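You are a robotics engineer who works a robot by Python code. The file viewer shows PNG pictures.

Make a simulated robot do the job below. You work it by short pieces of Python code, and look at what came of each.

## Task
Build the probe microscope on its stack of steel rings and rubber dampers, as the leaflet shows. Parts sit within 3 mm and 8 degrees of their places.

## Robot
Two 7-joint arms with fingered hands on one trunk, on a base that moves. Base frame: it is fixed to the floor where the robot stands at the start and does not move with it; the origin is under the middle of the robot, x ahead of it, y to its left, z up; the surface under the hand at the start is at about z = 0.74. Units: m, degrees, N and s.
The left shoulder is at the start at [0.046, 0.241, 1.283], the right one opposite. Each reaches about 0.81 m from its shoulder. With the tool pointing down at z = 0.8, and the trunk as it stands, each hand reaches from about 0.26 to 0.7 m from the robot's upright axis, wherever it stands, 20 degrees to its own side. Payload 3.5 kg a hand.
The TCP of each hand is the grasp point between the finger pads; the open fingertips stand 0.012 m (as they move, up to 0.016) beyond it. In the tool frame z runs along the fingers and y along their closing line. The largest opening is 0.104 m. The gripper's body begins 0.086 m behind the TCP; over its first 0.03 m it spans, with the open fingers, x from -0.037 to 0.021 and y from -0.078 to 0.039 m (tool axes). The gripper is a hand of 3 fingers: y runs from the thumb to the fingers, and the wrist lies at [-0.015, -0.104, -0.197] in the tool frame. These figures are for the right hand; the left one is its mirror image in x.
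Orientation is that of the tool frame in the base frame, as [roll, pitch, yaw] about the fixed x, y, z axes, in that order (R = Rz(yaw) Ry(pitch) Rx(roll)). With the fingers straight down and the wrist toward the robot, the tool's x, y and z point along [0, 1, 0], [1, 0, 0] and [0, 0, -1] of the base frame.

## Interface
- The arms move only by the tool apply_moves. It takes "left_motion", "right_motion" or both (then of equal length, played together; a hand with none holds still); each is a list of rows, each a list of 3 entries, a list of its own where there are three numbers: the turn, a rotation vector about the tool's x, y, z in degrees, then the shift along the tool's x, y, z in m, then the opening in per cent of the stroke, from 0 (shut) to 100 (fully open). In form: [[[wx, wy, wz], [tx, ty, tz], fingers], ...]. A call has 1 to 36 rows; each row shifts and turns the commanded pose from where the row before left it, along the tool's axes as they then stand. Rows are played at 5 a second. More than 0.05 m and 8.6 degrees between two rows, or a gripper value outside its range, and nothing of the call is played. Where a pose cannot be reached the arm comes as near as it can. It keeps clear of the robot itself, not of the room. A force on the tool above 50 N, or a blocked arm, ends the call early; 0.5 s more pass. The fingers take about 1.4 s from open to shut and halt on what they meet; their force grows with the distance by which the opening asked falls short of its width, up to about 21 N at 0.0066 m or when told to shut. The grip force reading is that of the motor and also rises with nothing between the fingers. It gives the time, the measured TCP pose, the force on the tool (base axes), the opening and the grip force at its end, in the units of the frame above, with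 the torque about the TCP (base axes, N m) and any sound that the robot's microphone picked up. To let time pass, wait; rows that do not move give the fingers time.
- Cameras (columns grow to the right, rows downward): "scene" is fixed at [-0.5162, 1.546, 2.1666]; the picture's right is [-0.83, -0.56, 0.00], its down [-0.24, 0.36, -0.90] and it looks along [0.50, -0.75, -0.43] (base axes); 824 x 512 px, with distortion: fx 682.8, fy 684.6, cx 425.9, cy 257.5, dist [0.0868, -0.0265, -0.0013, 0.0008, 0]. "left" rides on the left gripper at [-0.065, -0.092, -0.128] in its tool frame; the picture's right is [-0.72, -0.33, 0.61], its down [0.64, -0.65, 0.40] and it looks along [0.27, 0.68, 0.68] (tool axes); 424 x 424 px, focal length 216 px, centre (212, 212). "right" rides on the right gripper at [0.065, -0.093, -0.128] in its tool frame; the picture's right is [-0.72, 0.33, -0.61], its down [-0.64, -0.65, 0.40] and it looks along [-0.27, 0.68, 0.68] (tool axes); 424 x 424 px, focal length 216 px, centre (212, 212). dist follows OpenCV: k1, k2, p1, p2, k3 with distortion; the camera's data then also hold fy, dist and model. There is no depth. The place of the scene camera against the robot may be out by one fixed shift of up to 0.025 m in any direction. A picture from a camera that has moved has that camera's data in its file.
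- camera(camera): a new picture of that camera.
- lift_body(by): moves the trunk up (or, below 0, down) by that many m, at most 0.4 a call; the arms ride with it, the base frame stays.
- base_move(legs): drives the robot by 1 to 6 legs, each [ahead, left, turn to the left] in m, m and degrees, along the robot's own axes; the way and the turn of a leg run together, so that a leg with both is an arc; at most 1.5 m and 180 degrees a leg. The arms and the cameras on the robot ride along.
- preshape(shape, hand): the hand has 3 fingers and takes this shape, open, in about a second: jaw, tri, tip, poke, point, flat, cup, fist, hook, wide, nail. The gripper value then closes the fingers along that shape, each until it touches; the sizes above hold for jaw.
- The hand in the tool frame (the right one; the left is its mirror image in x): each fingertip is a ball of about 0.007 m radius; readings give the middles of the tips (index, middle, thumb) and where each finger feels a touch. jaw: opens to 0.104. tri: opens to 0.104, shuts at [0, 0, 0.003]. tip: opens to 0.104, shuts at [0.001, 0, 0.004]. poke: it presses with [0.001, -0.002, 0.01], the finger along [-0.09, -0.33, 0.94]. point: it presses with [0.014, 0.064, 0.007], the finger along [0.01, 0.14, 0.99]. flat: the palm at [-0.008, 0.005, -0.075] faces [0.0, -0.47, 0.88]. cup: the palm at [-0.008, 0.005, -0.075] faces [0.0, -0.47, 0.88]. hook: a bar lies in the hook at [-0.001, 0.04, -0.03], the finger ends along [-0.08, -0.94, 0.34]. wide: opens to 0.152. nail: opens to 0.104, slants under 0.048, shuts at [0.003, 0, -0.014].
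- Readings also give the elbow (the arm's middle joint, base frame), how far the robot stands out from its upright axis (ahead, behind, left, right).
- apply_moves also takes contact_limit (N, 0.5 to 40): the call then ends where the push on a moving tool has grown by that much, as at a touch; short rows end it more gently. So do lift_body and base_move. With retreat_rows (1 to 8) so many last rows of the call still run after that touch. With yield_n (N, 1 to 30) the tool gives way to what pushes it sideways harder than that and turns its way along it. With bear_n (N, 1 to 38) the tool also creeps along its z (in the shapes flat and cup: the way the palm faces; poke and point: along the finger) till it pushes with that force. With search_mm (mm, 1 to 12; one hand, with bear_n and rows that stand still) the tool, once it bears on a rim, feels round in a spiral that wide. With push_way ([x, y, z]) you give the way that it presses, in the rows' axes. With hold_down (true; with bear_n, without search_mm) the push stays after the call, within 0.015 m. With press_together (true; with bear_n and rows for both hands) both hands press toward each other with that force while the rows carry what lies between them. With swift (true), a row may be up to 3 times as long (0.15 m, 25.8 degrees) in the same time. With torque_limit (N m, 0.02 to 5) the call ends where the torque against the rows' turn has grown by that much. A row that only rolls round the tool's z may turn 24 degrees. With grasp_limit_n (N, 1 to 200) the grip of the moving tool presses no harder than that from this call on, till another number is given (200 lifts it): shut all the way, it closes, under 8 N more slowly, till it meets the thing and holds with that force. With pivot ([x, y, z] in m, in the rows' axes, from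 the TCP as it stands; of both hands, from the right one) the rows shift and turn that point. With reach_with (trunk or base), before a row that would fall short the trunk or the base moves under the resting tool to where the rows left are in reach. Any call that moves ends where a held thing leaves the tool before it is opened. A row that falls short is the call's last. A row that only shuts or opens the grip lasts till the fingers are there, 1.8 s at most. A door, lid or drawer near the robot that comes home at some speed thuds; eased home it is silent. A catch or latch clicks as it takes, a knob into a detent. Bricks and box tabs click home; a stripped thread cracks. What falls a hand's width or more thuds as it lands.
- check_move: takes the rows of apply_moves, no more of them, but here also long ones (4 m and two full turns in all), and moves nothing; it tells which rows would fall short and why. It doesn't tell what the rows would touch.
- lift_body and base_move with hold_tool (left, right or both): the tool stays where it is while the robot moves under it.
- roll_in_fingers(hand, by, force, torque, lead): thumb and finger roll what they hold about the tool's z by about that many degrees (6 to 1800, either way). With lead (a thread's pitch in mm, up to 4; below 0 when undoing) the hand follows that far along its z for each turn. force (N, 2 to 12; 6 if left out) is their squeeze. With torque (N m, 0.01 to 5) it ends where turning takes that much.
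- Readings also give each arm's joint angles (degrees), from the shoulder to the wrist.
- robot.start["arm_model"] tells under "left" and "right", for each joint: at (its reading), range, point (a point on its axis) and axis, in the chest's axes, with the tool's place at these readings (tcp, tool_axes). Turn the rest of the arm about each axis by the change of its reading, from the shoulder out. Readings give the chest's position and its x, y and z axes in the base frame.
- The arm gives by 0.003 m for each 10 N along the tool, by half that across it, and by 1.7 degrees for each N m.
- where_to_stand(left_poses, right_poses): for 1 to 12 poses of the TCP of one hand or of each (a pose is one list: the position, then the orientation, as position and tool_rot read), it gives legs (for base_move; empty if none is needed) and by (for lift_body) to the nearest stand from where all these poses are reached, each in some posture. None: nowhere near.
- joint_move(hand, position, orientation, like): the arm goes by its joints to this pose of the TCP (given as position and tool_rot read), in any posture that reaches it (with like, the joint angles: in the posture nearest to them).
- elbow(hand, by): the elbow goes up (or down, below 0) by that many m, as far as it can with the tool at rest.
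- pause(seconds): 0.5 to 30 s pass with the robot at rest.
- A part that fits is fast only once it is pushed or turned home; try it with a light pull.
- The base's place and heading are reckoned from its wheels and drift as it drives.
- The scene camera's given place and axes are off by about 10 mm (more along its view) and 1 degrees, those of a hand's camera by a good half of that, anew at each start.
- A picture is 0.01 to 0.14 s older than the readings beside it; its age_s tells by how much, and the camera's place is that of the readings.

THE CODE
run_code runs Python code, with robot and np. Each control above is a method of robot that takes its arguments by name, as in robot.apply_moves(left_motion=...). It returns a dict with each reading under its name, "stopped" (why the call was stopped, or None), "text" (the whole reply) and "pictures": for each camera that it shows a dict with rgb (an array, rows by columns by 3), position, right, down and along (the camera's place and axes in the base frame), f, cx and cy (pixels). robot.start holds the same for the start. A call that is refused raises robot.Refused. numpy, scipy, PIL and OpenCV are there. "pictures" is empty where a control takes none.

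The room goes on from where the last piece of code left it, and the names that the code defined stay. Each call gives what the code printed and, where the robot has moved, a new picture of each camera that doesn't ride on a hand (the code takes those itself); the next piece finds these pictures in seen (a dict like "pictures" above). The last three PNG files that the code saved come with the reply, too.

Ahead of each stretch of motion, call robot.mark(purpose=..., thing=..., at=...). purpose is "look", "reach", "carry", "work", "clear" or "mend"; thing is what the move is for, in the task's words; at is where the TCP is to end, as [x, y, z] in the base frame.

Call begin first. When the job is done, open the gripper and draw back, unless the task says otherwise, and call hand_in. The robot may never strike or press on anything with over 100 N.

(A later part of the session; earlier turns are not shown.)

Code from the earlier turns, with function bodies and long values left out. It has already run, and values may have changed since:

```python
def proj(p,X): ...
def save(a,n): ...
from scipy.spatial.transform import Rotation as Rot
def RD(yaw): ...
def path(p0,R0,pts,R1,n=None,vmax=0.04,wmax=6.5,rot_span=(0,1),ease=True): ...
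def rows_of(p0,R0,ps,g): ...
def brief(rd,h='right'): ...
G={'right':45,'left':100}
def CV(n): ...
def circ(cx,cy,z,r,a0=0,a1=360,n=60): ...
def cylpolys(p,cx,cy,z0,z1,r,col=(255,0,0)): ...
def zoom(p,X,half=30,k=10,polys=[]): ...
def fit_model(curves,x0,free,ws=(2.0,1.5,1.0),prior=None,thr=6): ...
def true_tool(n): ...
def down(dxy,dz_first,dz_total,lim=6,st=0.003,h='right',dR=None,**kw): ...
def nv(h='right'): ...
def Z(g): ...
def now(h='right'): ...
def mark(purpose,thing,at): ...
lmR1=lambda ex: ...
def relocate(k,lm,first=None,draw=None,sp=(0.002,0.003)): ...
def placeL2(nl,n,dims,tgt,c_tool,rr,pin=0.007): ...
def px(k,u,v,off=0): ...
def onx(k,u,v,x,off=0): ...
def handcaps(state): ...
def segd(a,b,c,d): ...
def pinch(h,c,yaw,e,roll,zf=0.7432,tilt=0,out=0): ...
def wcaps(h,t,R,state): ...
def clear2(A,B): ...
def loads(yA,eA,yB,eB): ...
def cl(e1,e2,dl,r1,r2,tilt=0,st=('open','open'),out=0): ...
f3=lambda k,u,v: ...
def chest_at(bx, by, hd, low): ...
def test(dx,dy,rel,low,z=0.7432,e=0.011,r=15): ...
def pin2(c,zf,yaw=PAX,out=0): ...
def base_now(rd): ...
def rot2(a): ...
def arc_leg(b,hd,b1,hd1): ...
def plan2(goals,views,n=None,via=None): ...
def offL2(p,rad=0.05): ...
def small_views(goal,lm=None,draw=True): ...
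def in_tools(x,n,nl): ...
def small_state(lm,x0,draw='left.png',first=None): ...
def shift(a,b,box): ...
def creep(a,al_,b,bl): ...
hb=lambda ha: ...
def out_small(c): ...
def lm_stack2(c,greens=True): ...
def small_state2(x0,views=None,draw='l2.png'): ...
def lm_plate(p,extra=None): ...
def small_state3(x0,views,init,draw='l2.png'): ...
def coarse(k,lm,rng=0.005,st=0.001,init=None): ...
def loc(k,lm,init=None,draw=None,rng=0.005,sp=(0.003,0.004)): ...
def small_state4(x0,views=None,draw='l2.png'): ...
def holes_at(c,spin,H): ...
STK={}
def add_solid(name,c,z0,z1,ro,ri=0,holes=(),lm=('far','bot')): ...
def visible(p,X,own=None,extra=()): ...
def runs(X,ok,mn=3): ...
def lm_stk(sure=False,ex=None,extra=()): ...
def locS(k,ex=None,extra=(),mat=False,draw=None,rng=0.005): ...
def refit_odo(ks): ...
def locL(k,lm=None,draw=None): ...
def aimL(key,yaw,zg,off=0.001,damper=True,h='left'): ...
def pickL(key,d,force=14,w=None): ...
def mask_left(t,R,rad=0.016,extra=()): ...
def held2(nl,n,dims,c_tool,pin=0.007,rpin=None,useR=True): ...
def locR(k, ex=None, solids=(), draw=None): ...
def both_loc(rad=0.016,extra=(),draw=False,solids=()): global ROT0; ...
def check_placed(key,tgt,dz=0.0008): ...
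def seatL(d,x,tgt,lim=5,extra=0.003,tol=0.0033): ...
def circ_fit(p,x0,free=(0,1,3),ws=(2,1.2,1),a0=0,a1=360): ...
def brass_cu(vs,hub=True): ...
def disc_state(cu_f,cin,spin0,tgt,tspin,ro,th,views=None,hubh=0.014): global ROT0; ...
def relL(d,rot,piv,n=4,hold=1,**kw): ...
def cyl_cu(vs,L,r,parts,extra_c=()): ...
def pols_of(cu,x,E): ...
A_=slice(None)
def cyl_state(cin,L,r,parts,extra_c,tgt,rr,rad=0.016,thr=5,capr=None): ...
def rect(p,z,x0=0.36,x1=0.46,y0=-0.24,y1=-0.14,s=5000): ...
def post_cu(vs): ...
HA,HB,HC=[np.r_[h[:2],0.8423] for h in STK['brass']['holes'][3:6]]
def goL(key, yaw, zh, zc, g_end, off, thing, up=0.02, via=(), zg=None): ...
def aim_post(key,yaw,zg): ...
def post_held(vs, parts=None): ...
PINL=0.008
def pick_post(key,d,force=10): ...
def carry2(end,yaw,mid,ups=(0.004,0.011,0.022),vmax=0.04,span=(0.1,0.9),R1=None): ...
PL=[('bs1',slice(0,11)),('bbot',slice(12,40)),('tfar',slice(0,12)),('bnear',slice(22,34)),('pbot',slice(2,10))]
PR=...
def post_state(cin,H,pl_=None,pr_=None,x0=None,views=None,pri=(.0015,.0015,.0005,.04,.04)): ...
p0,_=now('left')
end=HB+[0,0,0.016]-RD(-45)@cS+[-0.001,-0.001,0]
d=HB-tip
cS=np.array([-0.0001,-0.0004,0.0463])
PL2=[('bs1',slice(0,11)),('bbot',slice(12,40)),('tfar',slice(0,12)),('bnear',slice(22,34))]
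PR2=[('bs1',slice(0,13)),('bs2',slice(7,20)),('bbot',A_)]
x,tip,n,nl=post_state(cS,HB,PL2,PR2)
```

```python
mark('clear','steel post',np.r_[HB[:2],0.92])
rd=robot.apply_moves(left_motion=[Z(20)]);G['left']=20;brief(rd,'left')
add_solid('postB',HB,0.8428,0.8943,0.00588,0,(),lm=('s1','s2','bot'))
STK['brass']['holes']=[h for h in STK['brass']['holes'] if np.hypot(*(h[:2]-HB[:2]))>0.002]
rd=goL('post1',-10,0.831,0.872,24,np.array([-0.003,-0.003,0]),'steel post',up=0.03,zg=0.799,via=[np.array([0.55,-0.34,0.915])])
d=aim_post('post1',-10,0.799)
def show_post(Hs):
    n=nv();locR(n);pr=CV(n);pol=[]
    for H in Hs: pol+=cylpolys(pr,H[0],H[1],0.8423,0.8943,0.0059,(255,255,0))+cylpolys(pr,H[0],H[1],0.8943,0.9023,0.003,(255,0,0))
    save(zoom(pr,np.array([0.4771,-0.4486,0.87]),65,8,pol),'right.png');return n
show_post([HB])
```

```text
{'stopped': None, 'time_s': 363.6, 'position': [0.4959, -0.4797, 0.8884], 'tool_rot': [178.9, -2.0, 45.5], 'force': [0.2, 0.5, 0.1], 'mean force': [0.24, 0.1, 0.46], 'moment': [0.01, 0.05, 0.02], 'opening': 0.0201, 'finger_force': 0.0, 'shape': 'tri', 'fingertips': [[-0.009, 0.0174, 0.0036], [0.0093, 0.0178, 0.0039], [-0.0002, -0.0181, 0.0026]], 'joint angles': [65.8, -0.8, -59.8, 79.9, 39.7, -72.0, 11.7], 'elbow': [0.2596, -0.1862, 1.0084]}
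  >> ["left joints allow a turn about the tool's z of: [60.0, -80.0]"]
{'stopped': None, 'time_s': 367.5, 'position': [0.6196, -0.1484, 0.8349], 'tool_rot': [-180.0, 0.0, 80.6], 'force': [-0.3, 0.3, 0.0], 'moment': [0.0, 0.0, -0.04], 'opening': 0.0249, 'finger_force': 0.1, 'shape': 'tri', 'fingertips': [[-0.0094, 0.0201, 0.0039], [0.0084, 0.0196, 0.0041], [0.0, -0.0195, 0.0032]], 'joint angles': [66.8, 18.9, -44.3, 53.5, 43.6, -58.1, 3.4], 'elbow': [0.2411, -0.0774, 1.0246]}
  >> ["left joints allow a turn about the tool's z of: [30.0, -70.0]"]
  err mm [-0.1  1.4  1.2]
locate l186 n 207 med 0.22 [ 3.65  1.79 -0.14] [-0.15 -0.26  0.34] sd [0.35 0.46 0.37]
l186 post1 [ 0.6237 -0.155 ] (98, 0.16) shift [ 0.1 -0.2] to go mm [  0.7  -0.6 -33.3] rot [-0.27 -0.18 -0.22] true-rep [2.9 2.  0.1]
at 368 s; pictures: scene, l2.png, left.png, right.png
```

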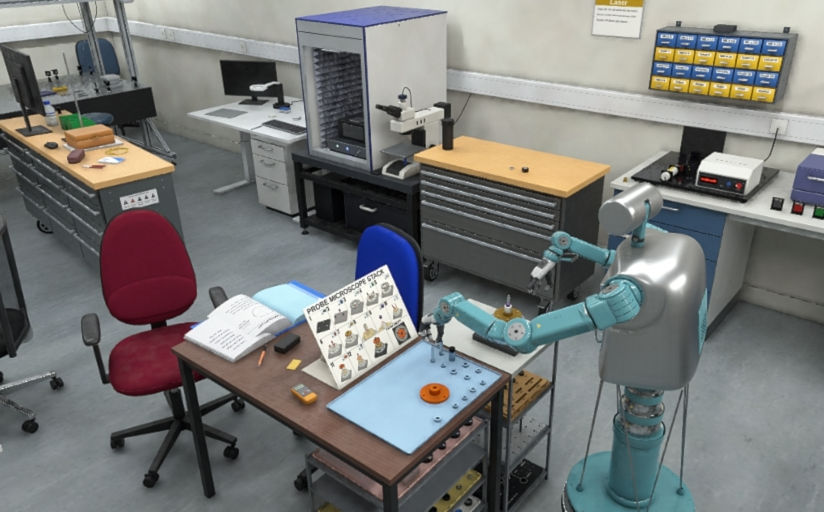

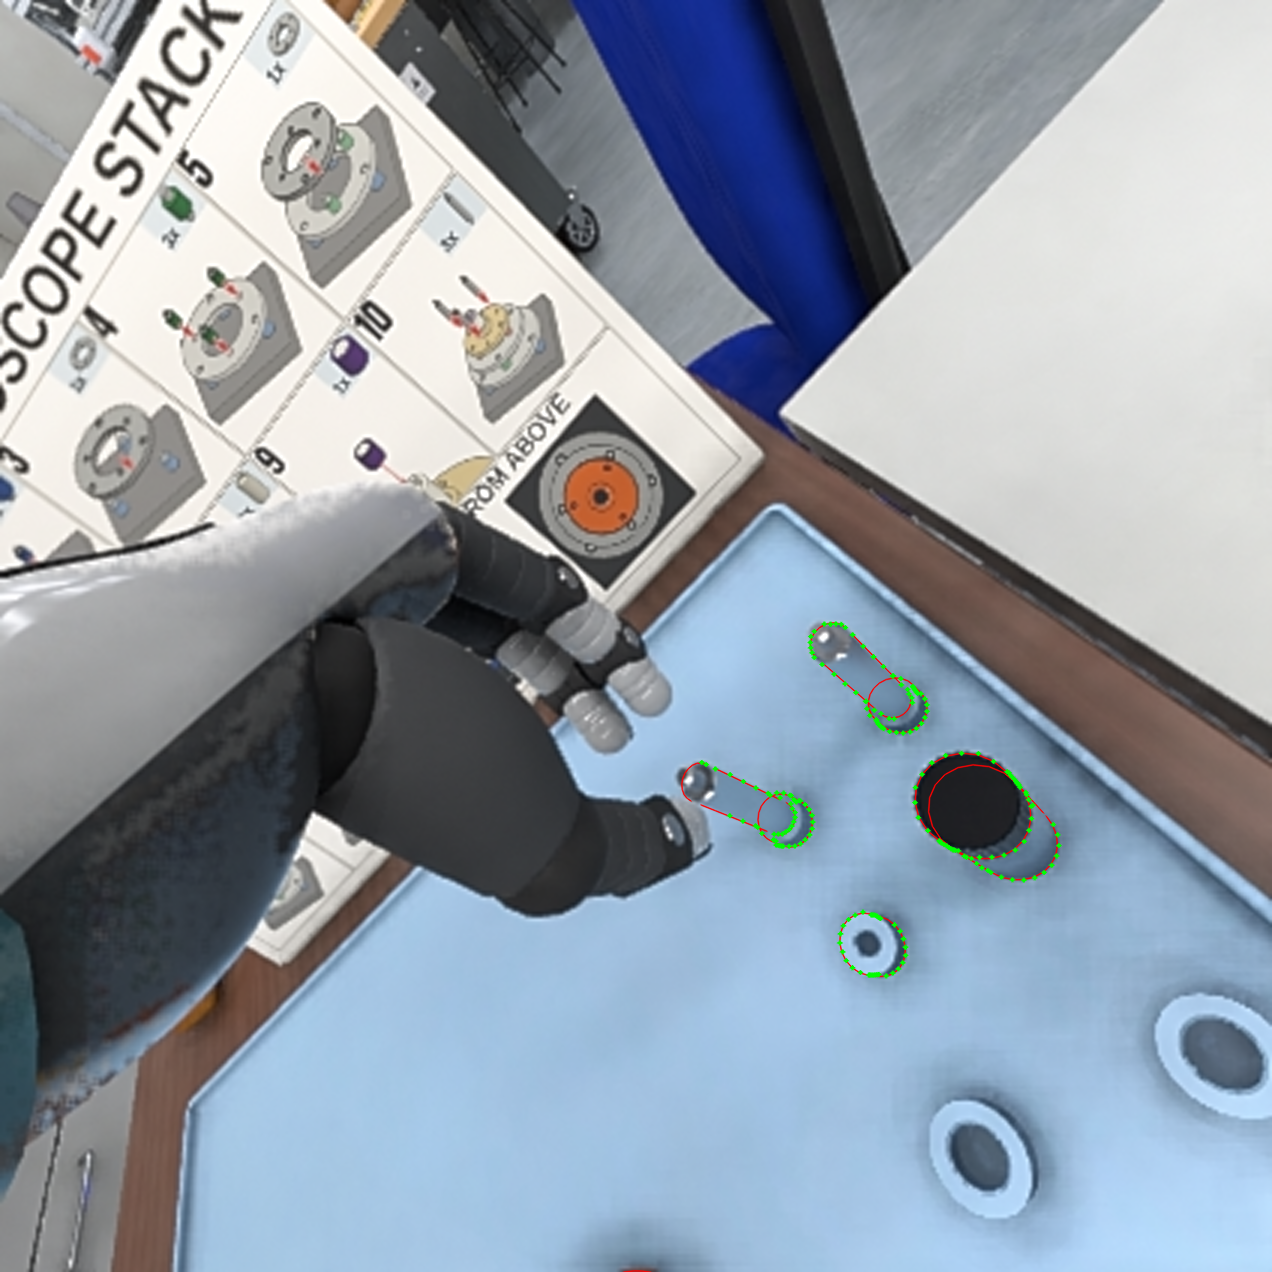

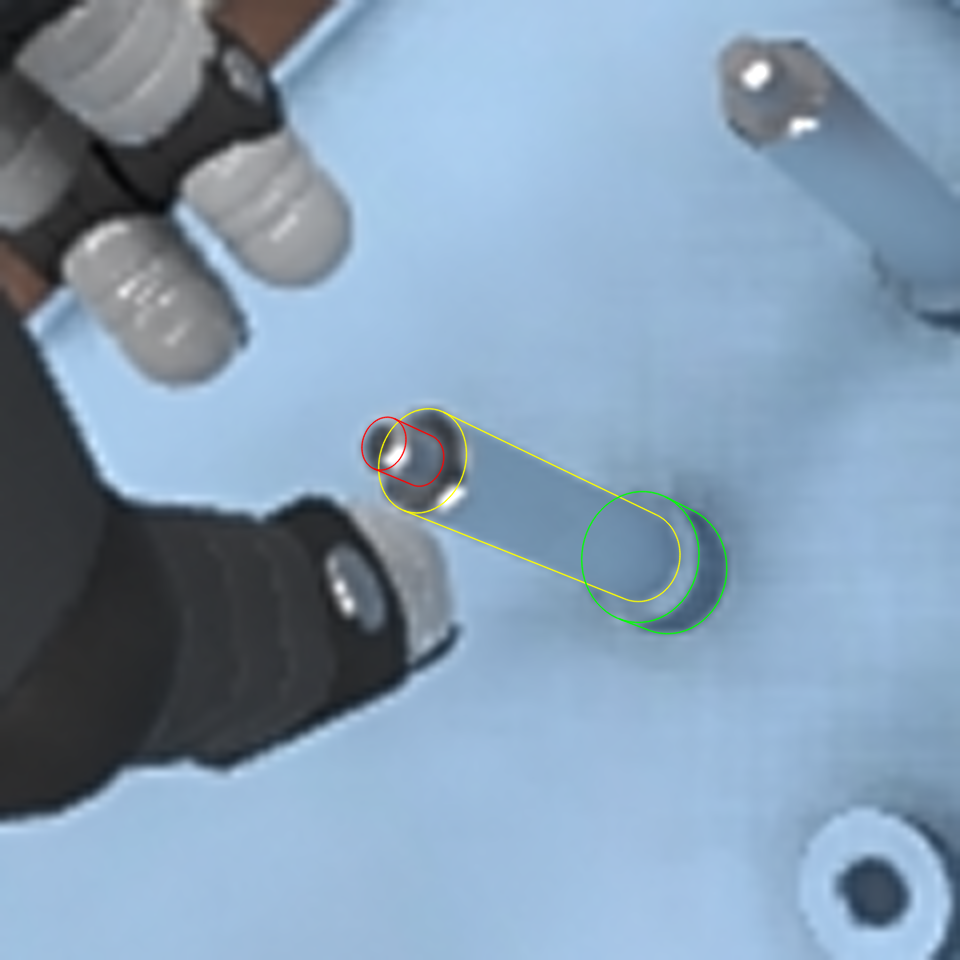

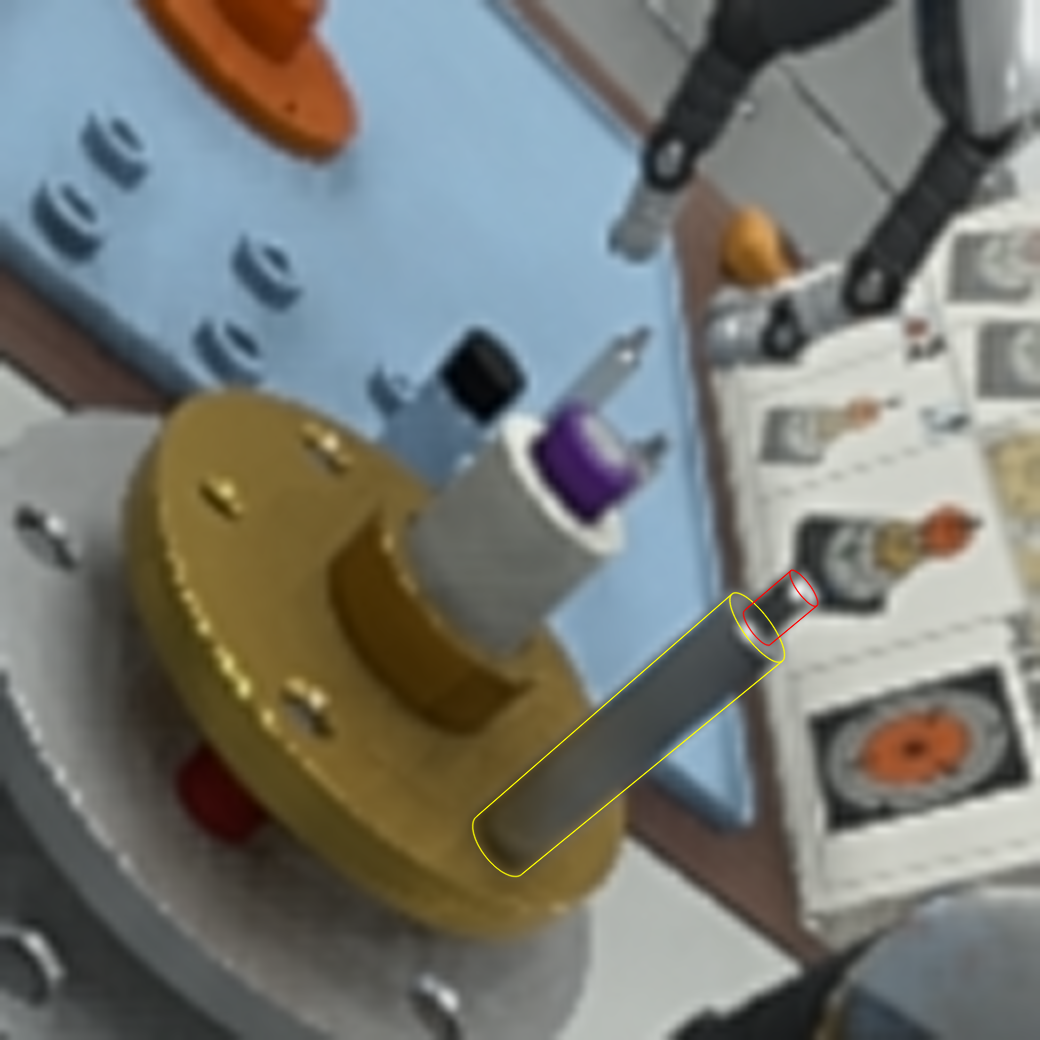

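```python
rd,cS,nl=pick_post('post1',d+[-0.0001,-0.0005,0])
ok=rd['stopped'] is None and rd['left_finger_force']>5 and all(q is not None for q in rd['left_touch']) and np.linalg.norm(rd['left_force'])<4
print(ok)
if ok:
    cS=np.array([0.0002,0.0,cS[2]-0.001])
    mark('carry','steel post',np.r_[HC[:2],0.889])
    p0,_=now('left');end=HC+[0,0,0.016]-RD(-35)@cS+[0.0,-0.0005,0]
    rd=carry2(end,-35,[p0+[-0.006,-0.011,0.08],p0+[-0.027,-0.055,0.116],(0.53,-0.36,0.922),(0.509,-0.399,0.917)])
    PRC=[('bs1',slice(12,16)),('bs2',slice(3,8))]
    x,tip,n,nl=post_state(cS,HC,PL,PRC)
```

```text
{'stopped': None, 'time_s': 370.0, 'position': [0.6222, -0.1508, 0.8], 'tool_rot': [-180.0, 0.0, 80.6], 'force': [-0.3, 0.8, 1.2], 'mean force': [-0.07, 0.29, 0.03], 'moment': [-0.01, 0.04, 0.04], 'opening': 0.0056, 'finger_force': 4.5, 'shape': 'tri', 'fingertips': [[-0.0096, 0.0074, 0.0043], [0.0093, 0.0115, 0.005], [0.0, -0.0121, 0.003]], 'touch': [[-0.0039, 0.0026, 0.0037], [0.0046, 0.0049, 0.0049], [0.0007, -0.0049, 0.0029]], 'joint angles': [65.2, 16.8, -44.5, 48.0, 43.4, -52.9, 1.1], 'elbow': [0.2421, -0.0889, 1.0192]}
  >> ["left joints allow a turn about the tool's z of: [20.0, -60.0]"]
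  moved mm [  1.9  -1.9 -32.2]
{'stopped': None, 'time_s': 370.4, 'position': [0.6221, -0.1509, 0.8001], 'tool_rot': [-180.0, 0.0, 80.6], 'force': [0.2, -0.6, 0.4], 'mean force': [0.02, 0.05, 0.17], 'moment': [-0.05, 0.02, 0.01], 'opening': 0.0026, 'finger_force': 7.2, 'shape': 'tri', 'fingertips': [[-0.0096, 0.0074, 0.0043], [0.0088, 0.0105, 0.0039], [0.0001, -0.0092, 0.0021]], 'touch': [[-0.004, 0.0043, 0.0044], [0.0055, 0.0058, 0.0042], [0.0012, -0.0036, 0.0034]], 'joint angles': [65.2, 16.8, -44.5, 48.1, 43.4, -53.0, 1.1], 'elbow': [0.2421, -0.0889, 1.0192]}
  >> ["left joints allow a turn about the tool's z of: [20.0, -60.0]"]
locate l188 n 173 med 0.22 [3.74 0.66 1.61] [-0.1  -0.14  0.25] sd [0.28 0.37 0.31]
l188 shoulder in tool [0.0009 0.0003 0.0465] axis in tool [-0.004  0.003 -1.   ] t [ 0.623  -0.1554  0.7985]
True
{'stopped': None, 'time_s': 374.0, 'position': [0.5014, -0.4119, 0.9032], 'tool_rot': [-179.7, -0.2, 55.2], 'force': [0.1, 0.1, -0.8], 'moment': [-0.04, 0.0, 0.02], 'opening': 0.0037, 'finger_force': 7.1, 'shape': 'tri', 'fingertips': [[-0.0096, 0.0074, 0.0043], [0.0084, 0.0102, 0.0039], [-0.0004, -0.0085, 0.0031]], 'touch': [[-0.0044, 0.0049, 0.004], [0.0046, 0.007, 0.0036], [0.0005, -0.0041, 0.0032]], 'joint angles': [64.5, 7.0, -54.9, 87.6, 39.1, -78.3, 17.7], 'elbow': [0.255, -0.142, 1.0095]}
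  >> ["left joints allow a turn about the tool's z of: [80.0, -90.0]"]
  err mm [-0.4 -2.3 -2.6]
locate l190 n 477 med 0.24 [ 2.82  0.12 -0.96] [ 0.19 -0.4   0.25] sd [0.25 0.25 0.14]
left true-rep [0.8 1.2 0.2]
1 [ 0.4997 -0.4174  0.8561] (67, 0.16) in tool [-0.     -0.0001  0.0453] at grip [0.0004 0.0005 0.0038] tilt [0.1 1.7] tip to go mm [ 0.5  1.6 -5.8]
2 [ 0.5005 -0.4174  0.8548] (76, 0.19) in tool [0.0004 0.0005 0.0465] at grip [0.001  0.0015 0.005 ] tilt [0.2 2.2] tip to go mm [-0.2  1.6 -4.5]
at 374 s; pictures: scene, l2.png, left.png
```

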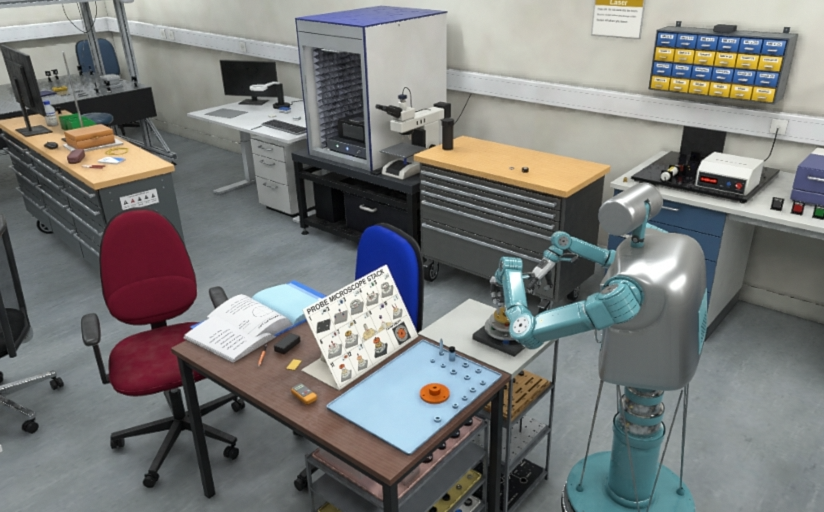

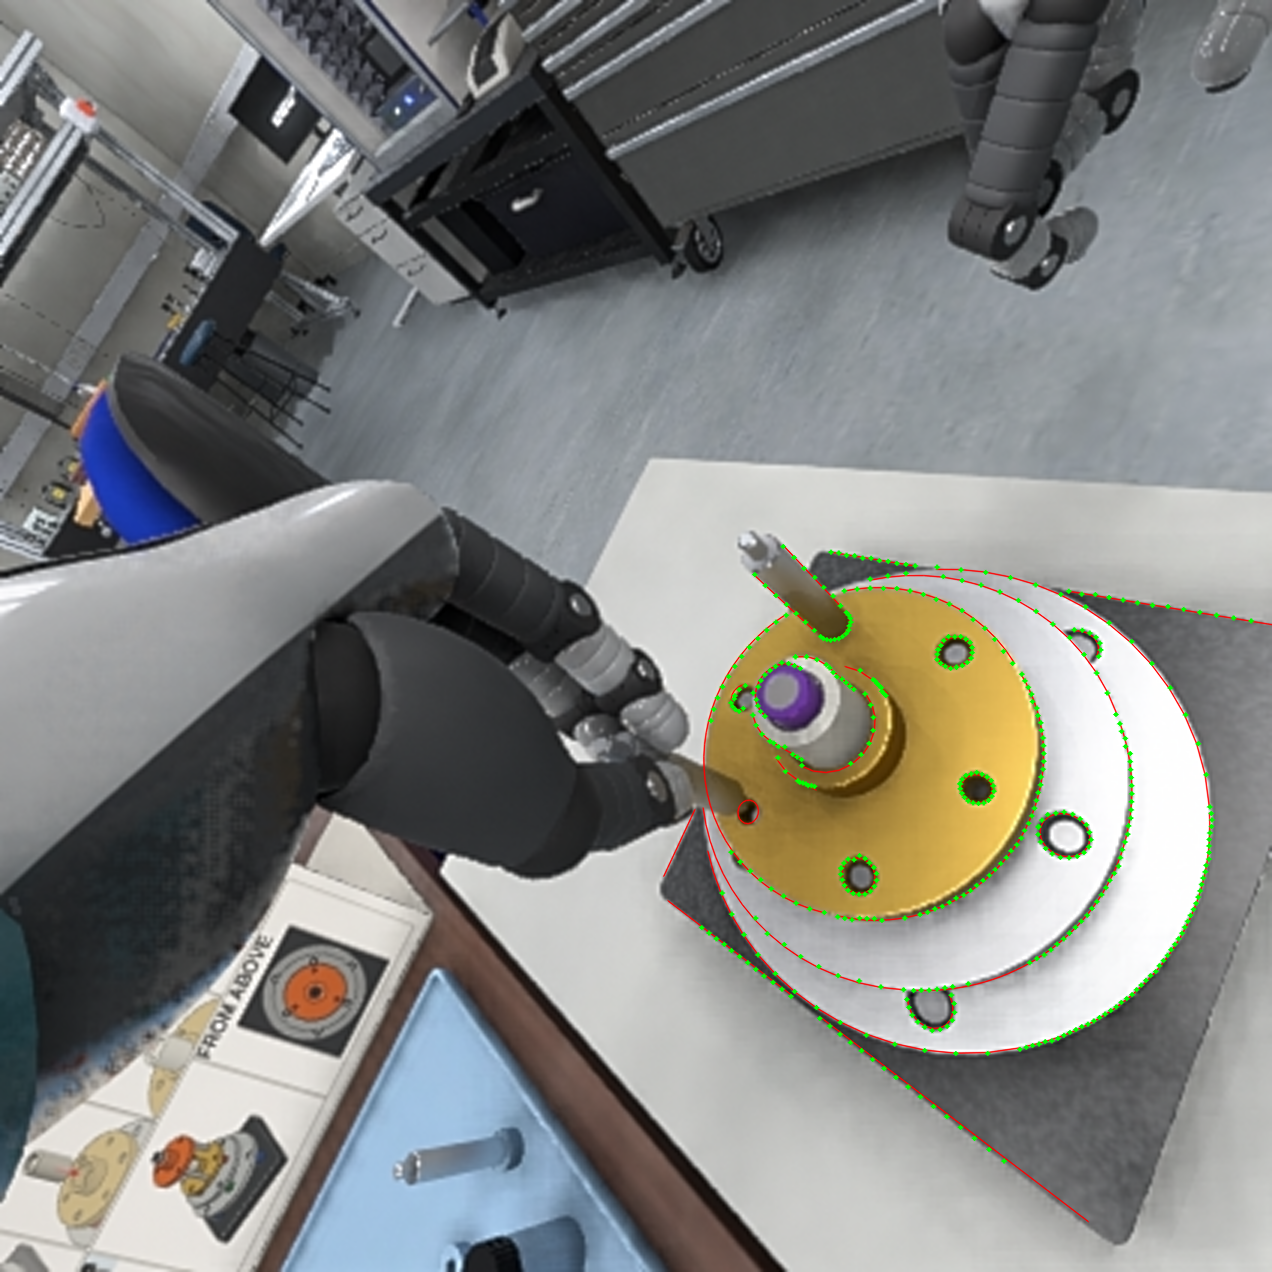

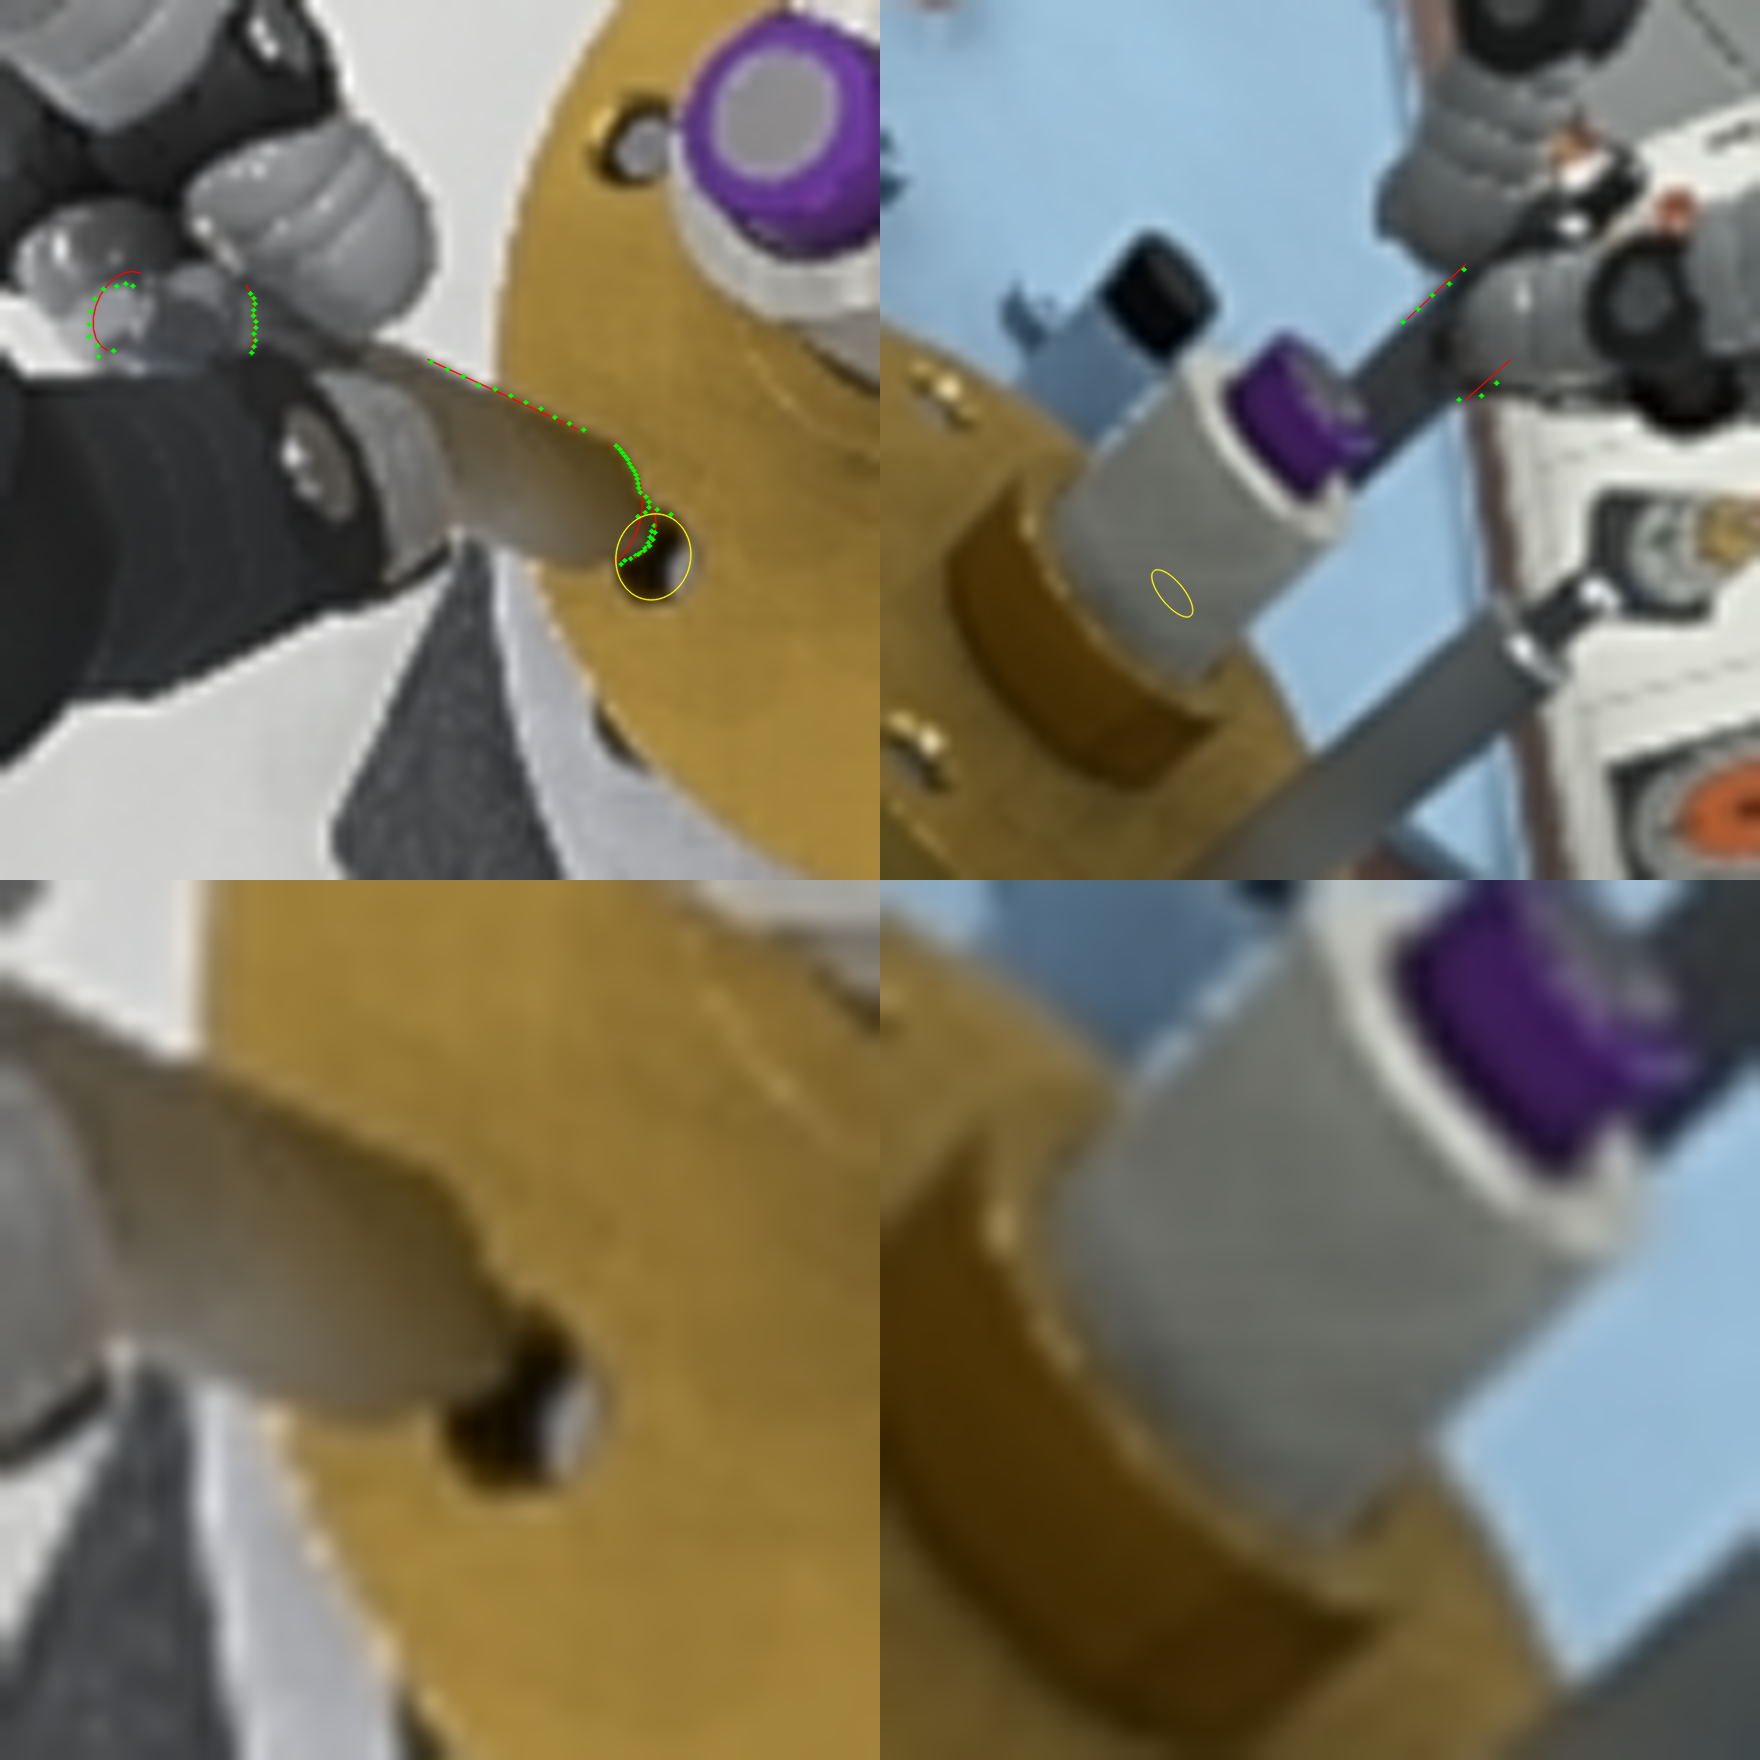

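```python
PRC=[('bs1',slice(5,11)),('bs2',slice(3,11))]
PLC=[('bs1',slice(0,11)),('bbot',slice(24,40)),('bbot',slice(0,8)),('bs2',slice(12,20)),('tfar',slice(3,12)),('bnear',slice(22,34)),('pbot',slice(2,8))]
x,tip,n,nl=post_state(cS,HC,PLC,PRC,views=(n,nl))
pl=CV(nl);print(circ_fit(pl,[HC[0],HC[1],0.8423,0.0038],free=(0,1,3),a0=60,a1=230))
```

```text
1 [ 0.5001 -0.4176  0.8559] (67, 0.14) in tool [0.0001 0.0003 0.0455] at grip [0.0006 0.0007 0.004 ] tilt [-0.1  1.5] tip to go mm [ 0.1  1.8 -5.6]
2 [ 0.5005 -0.4176  0.8553] (80, 0.16) in tool [0.0003 0.0006 0.0461] at grip [0.0009 0.0012 0.0046] tilt [-0.1  1.7] tip to go mm [-0.3  1.8 -5. ]
(array([ 0.49996502, -0.41405098,  0.8423    ,  0.00249762]), (36, 0.11))
at 374 s; pictures: left.png
```

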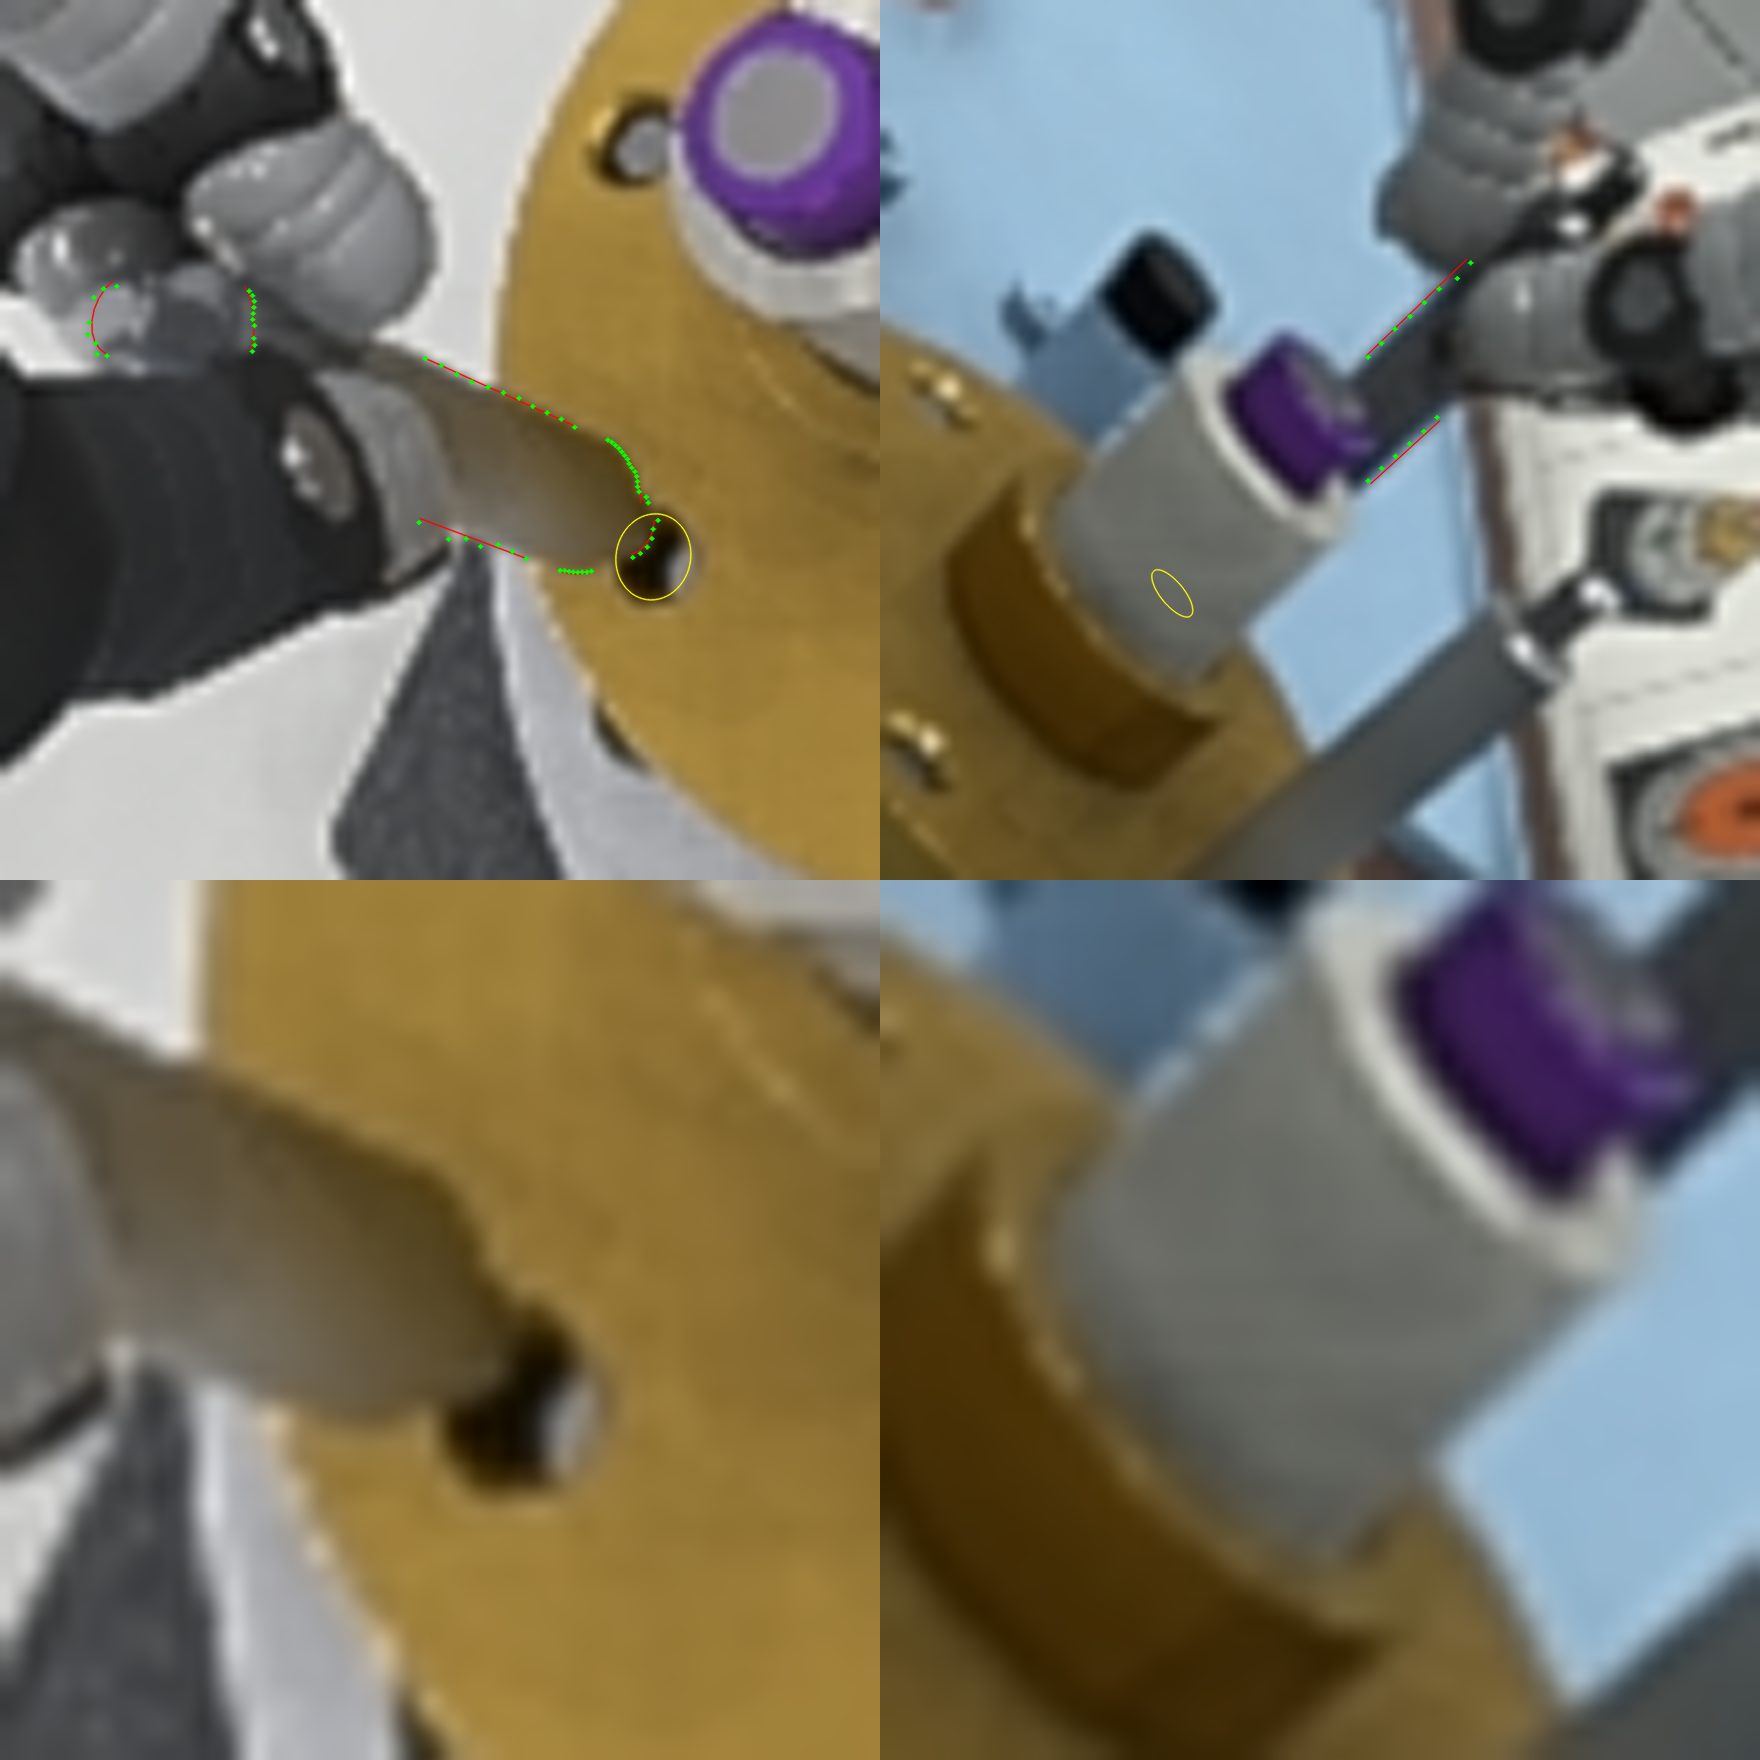

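```python
def seat2(dxy,rot,piv,first,total,lim=4,st=0.003,**kw):
    p0,R0=now('left');ps=[]
    def at(a,z):
        Q=Rot.from_rotvec(np.array(rot)*a,degrees=True).as_matrix();return (piv+Q@(p0-piv)+[dxy[0]*a,dxy[1]*a,-z],Q@R0)
    ps=[at(0.6,first*0.35),at(1,first*0.7),at(1,first)]
    k=int(np.ceil((total-first)/st));ps+=[at(1,z) for z in np.linspace(first,total,k+1)[1:]]
    rd=robot.apply_moves(left_motion=rows_of(p0,R0,ps,G['left']),contact_limit=lim,**kw);brief(rd,'left')
    print('  moved mm',np.round((now('left')[0]-p0)*1000,1));return rd
rd=seat2((-0.0003,0.0019),[0,-1.5,0],tip,0.003,0.0158)
cS=np.array([0.0003,0.0005,0.046])
x,tip,n,nl=post_state(cS,HC,[('bs1',slice(0,11)),('bbot',A_),('bs2',slice(14,20)),('tfar',slice(3,12)),('bnear',slice(22,34))],[('bs1',slice(9,12)),('bs2',slice(3,6))])
```

```text
{'stopped': None, 'time_s': 376.1, 'position': [0.5013, -0.41, 0.8876], 'tool_rot': [178.9, -1.2, 55.3], 'force': [0.3, -0.5, 2.5], 'moment': [-0.03, -0.02, 0.0], 'opening': 0.005, 'finger_force': 9.5, 'shape': 'tri', 'fingertips': [[-0.0096, 0.0074, 0.0043], [0.0089, 0.0099, 0.0043], [-0.0004, -0.0085, 0.0031]], 'touch': [[-0.0034, 0.0053, 0.0036], [0.0061, 0.0056, 0.0041], [0.0013, -0.0044, 0.0029]], 'joint angles': [62.2, 8.3, -55.7, 89.4, 36.6, -75.9, 18.0], 'elbow': [0.243, -0.1366, 0.9971]}
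  >> ["left joints allow a turn about the tool's z of: [80.0, -90.0]"]
  moved mm [ -0.8   3.9 -15.7]
locate l192 n 438 med 0.26 [ 0.78  0.03 -2.97] [ 0.18 -0.31  0.16] sd [0.26 0.27 0.15]
left true-rep [-0.3 -0.1  2.3]
1 [ 0.4985 -0.4151  0.8449] (77, 0.1) in tool [-0.0008 -0.0005  0.0429] at grip [-0.0005 -0.001   0.0009] tilt [-0.6 -1.6] tip to go mm [ 1.2 -0.6  5.4]
2 [ 0.5004 -0.4152  0.8419] (83, 0.12) in tool [0.0002 0.001  0.0459] at grip [0.0009 0.0012 0.0039] tilt [-0.4 -0.6] tip to go mm [-0.5 -0.6  8.4]
at 376 s; pictures: scene, l2.png, left.png
```

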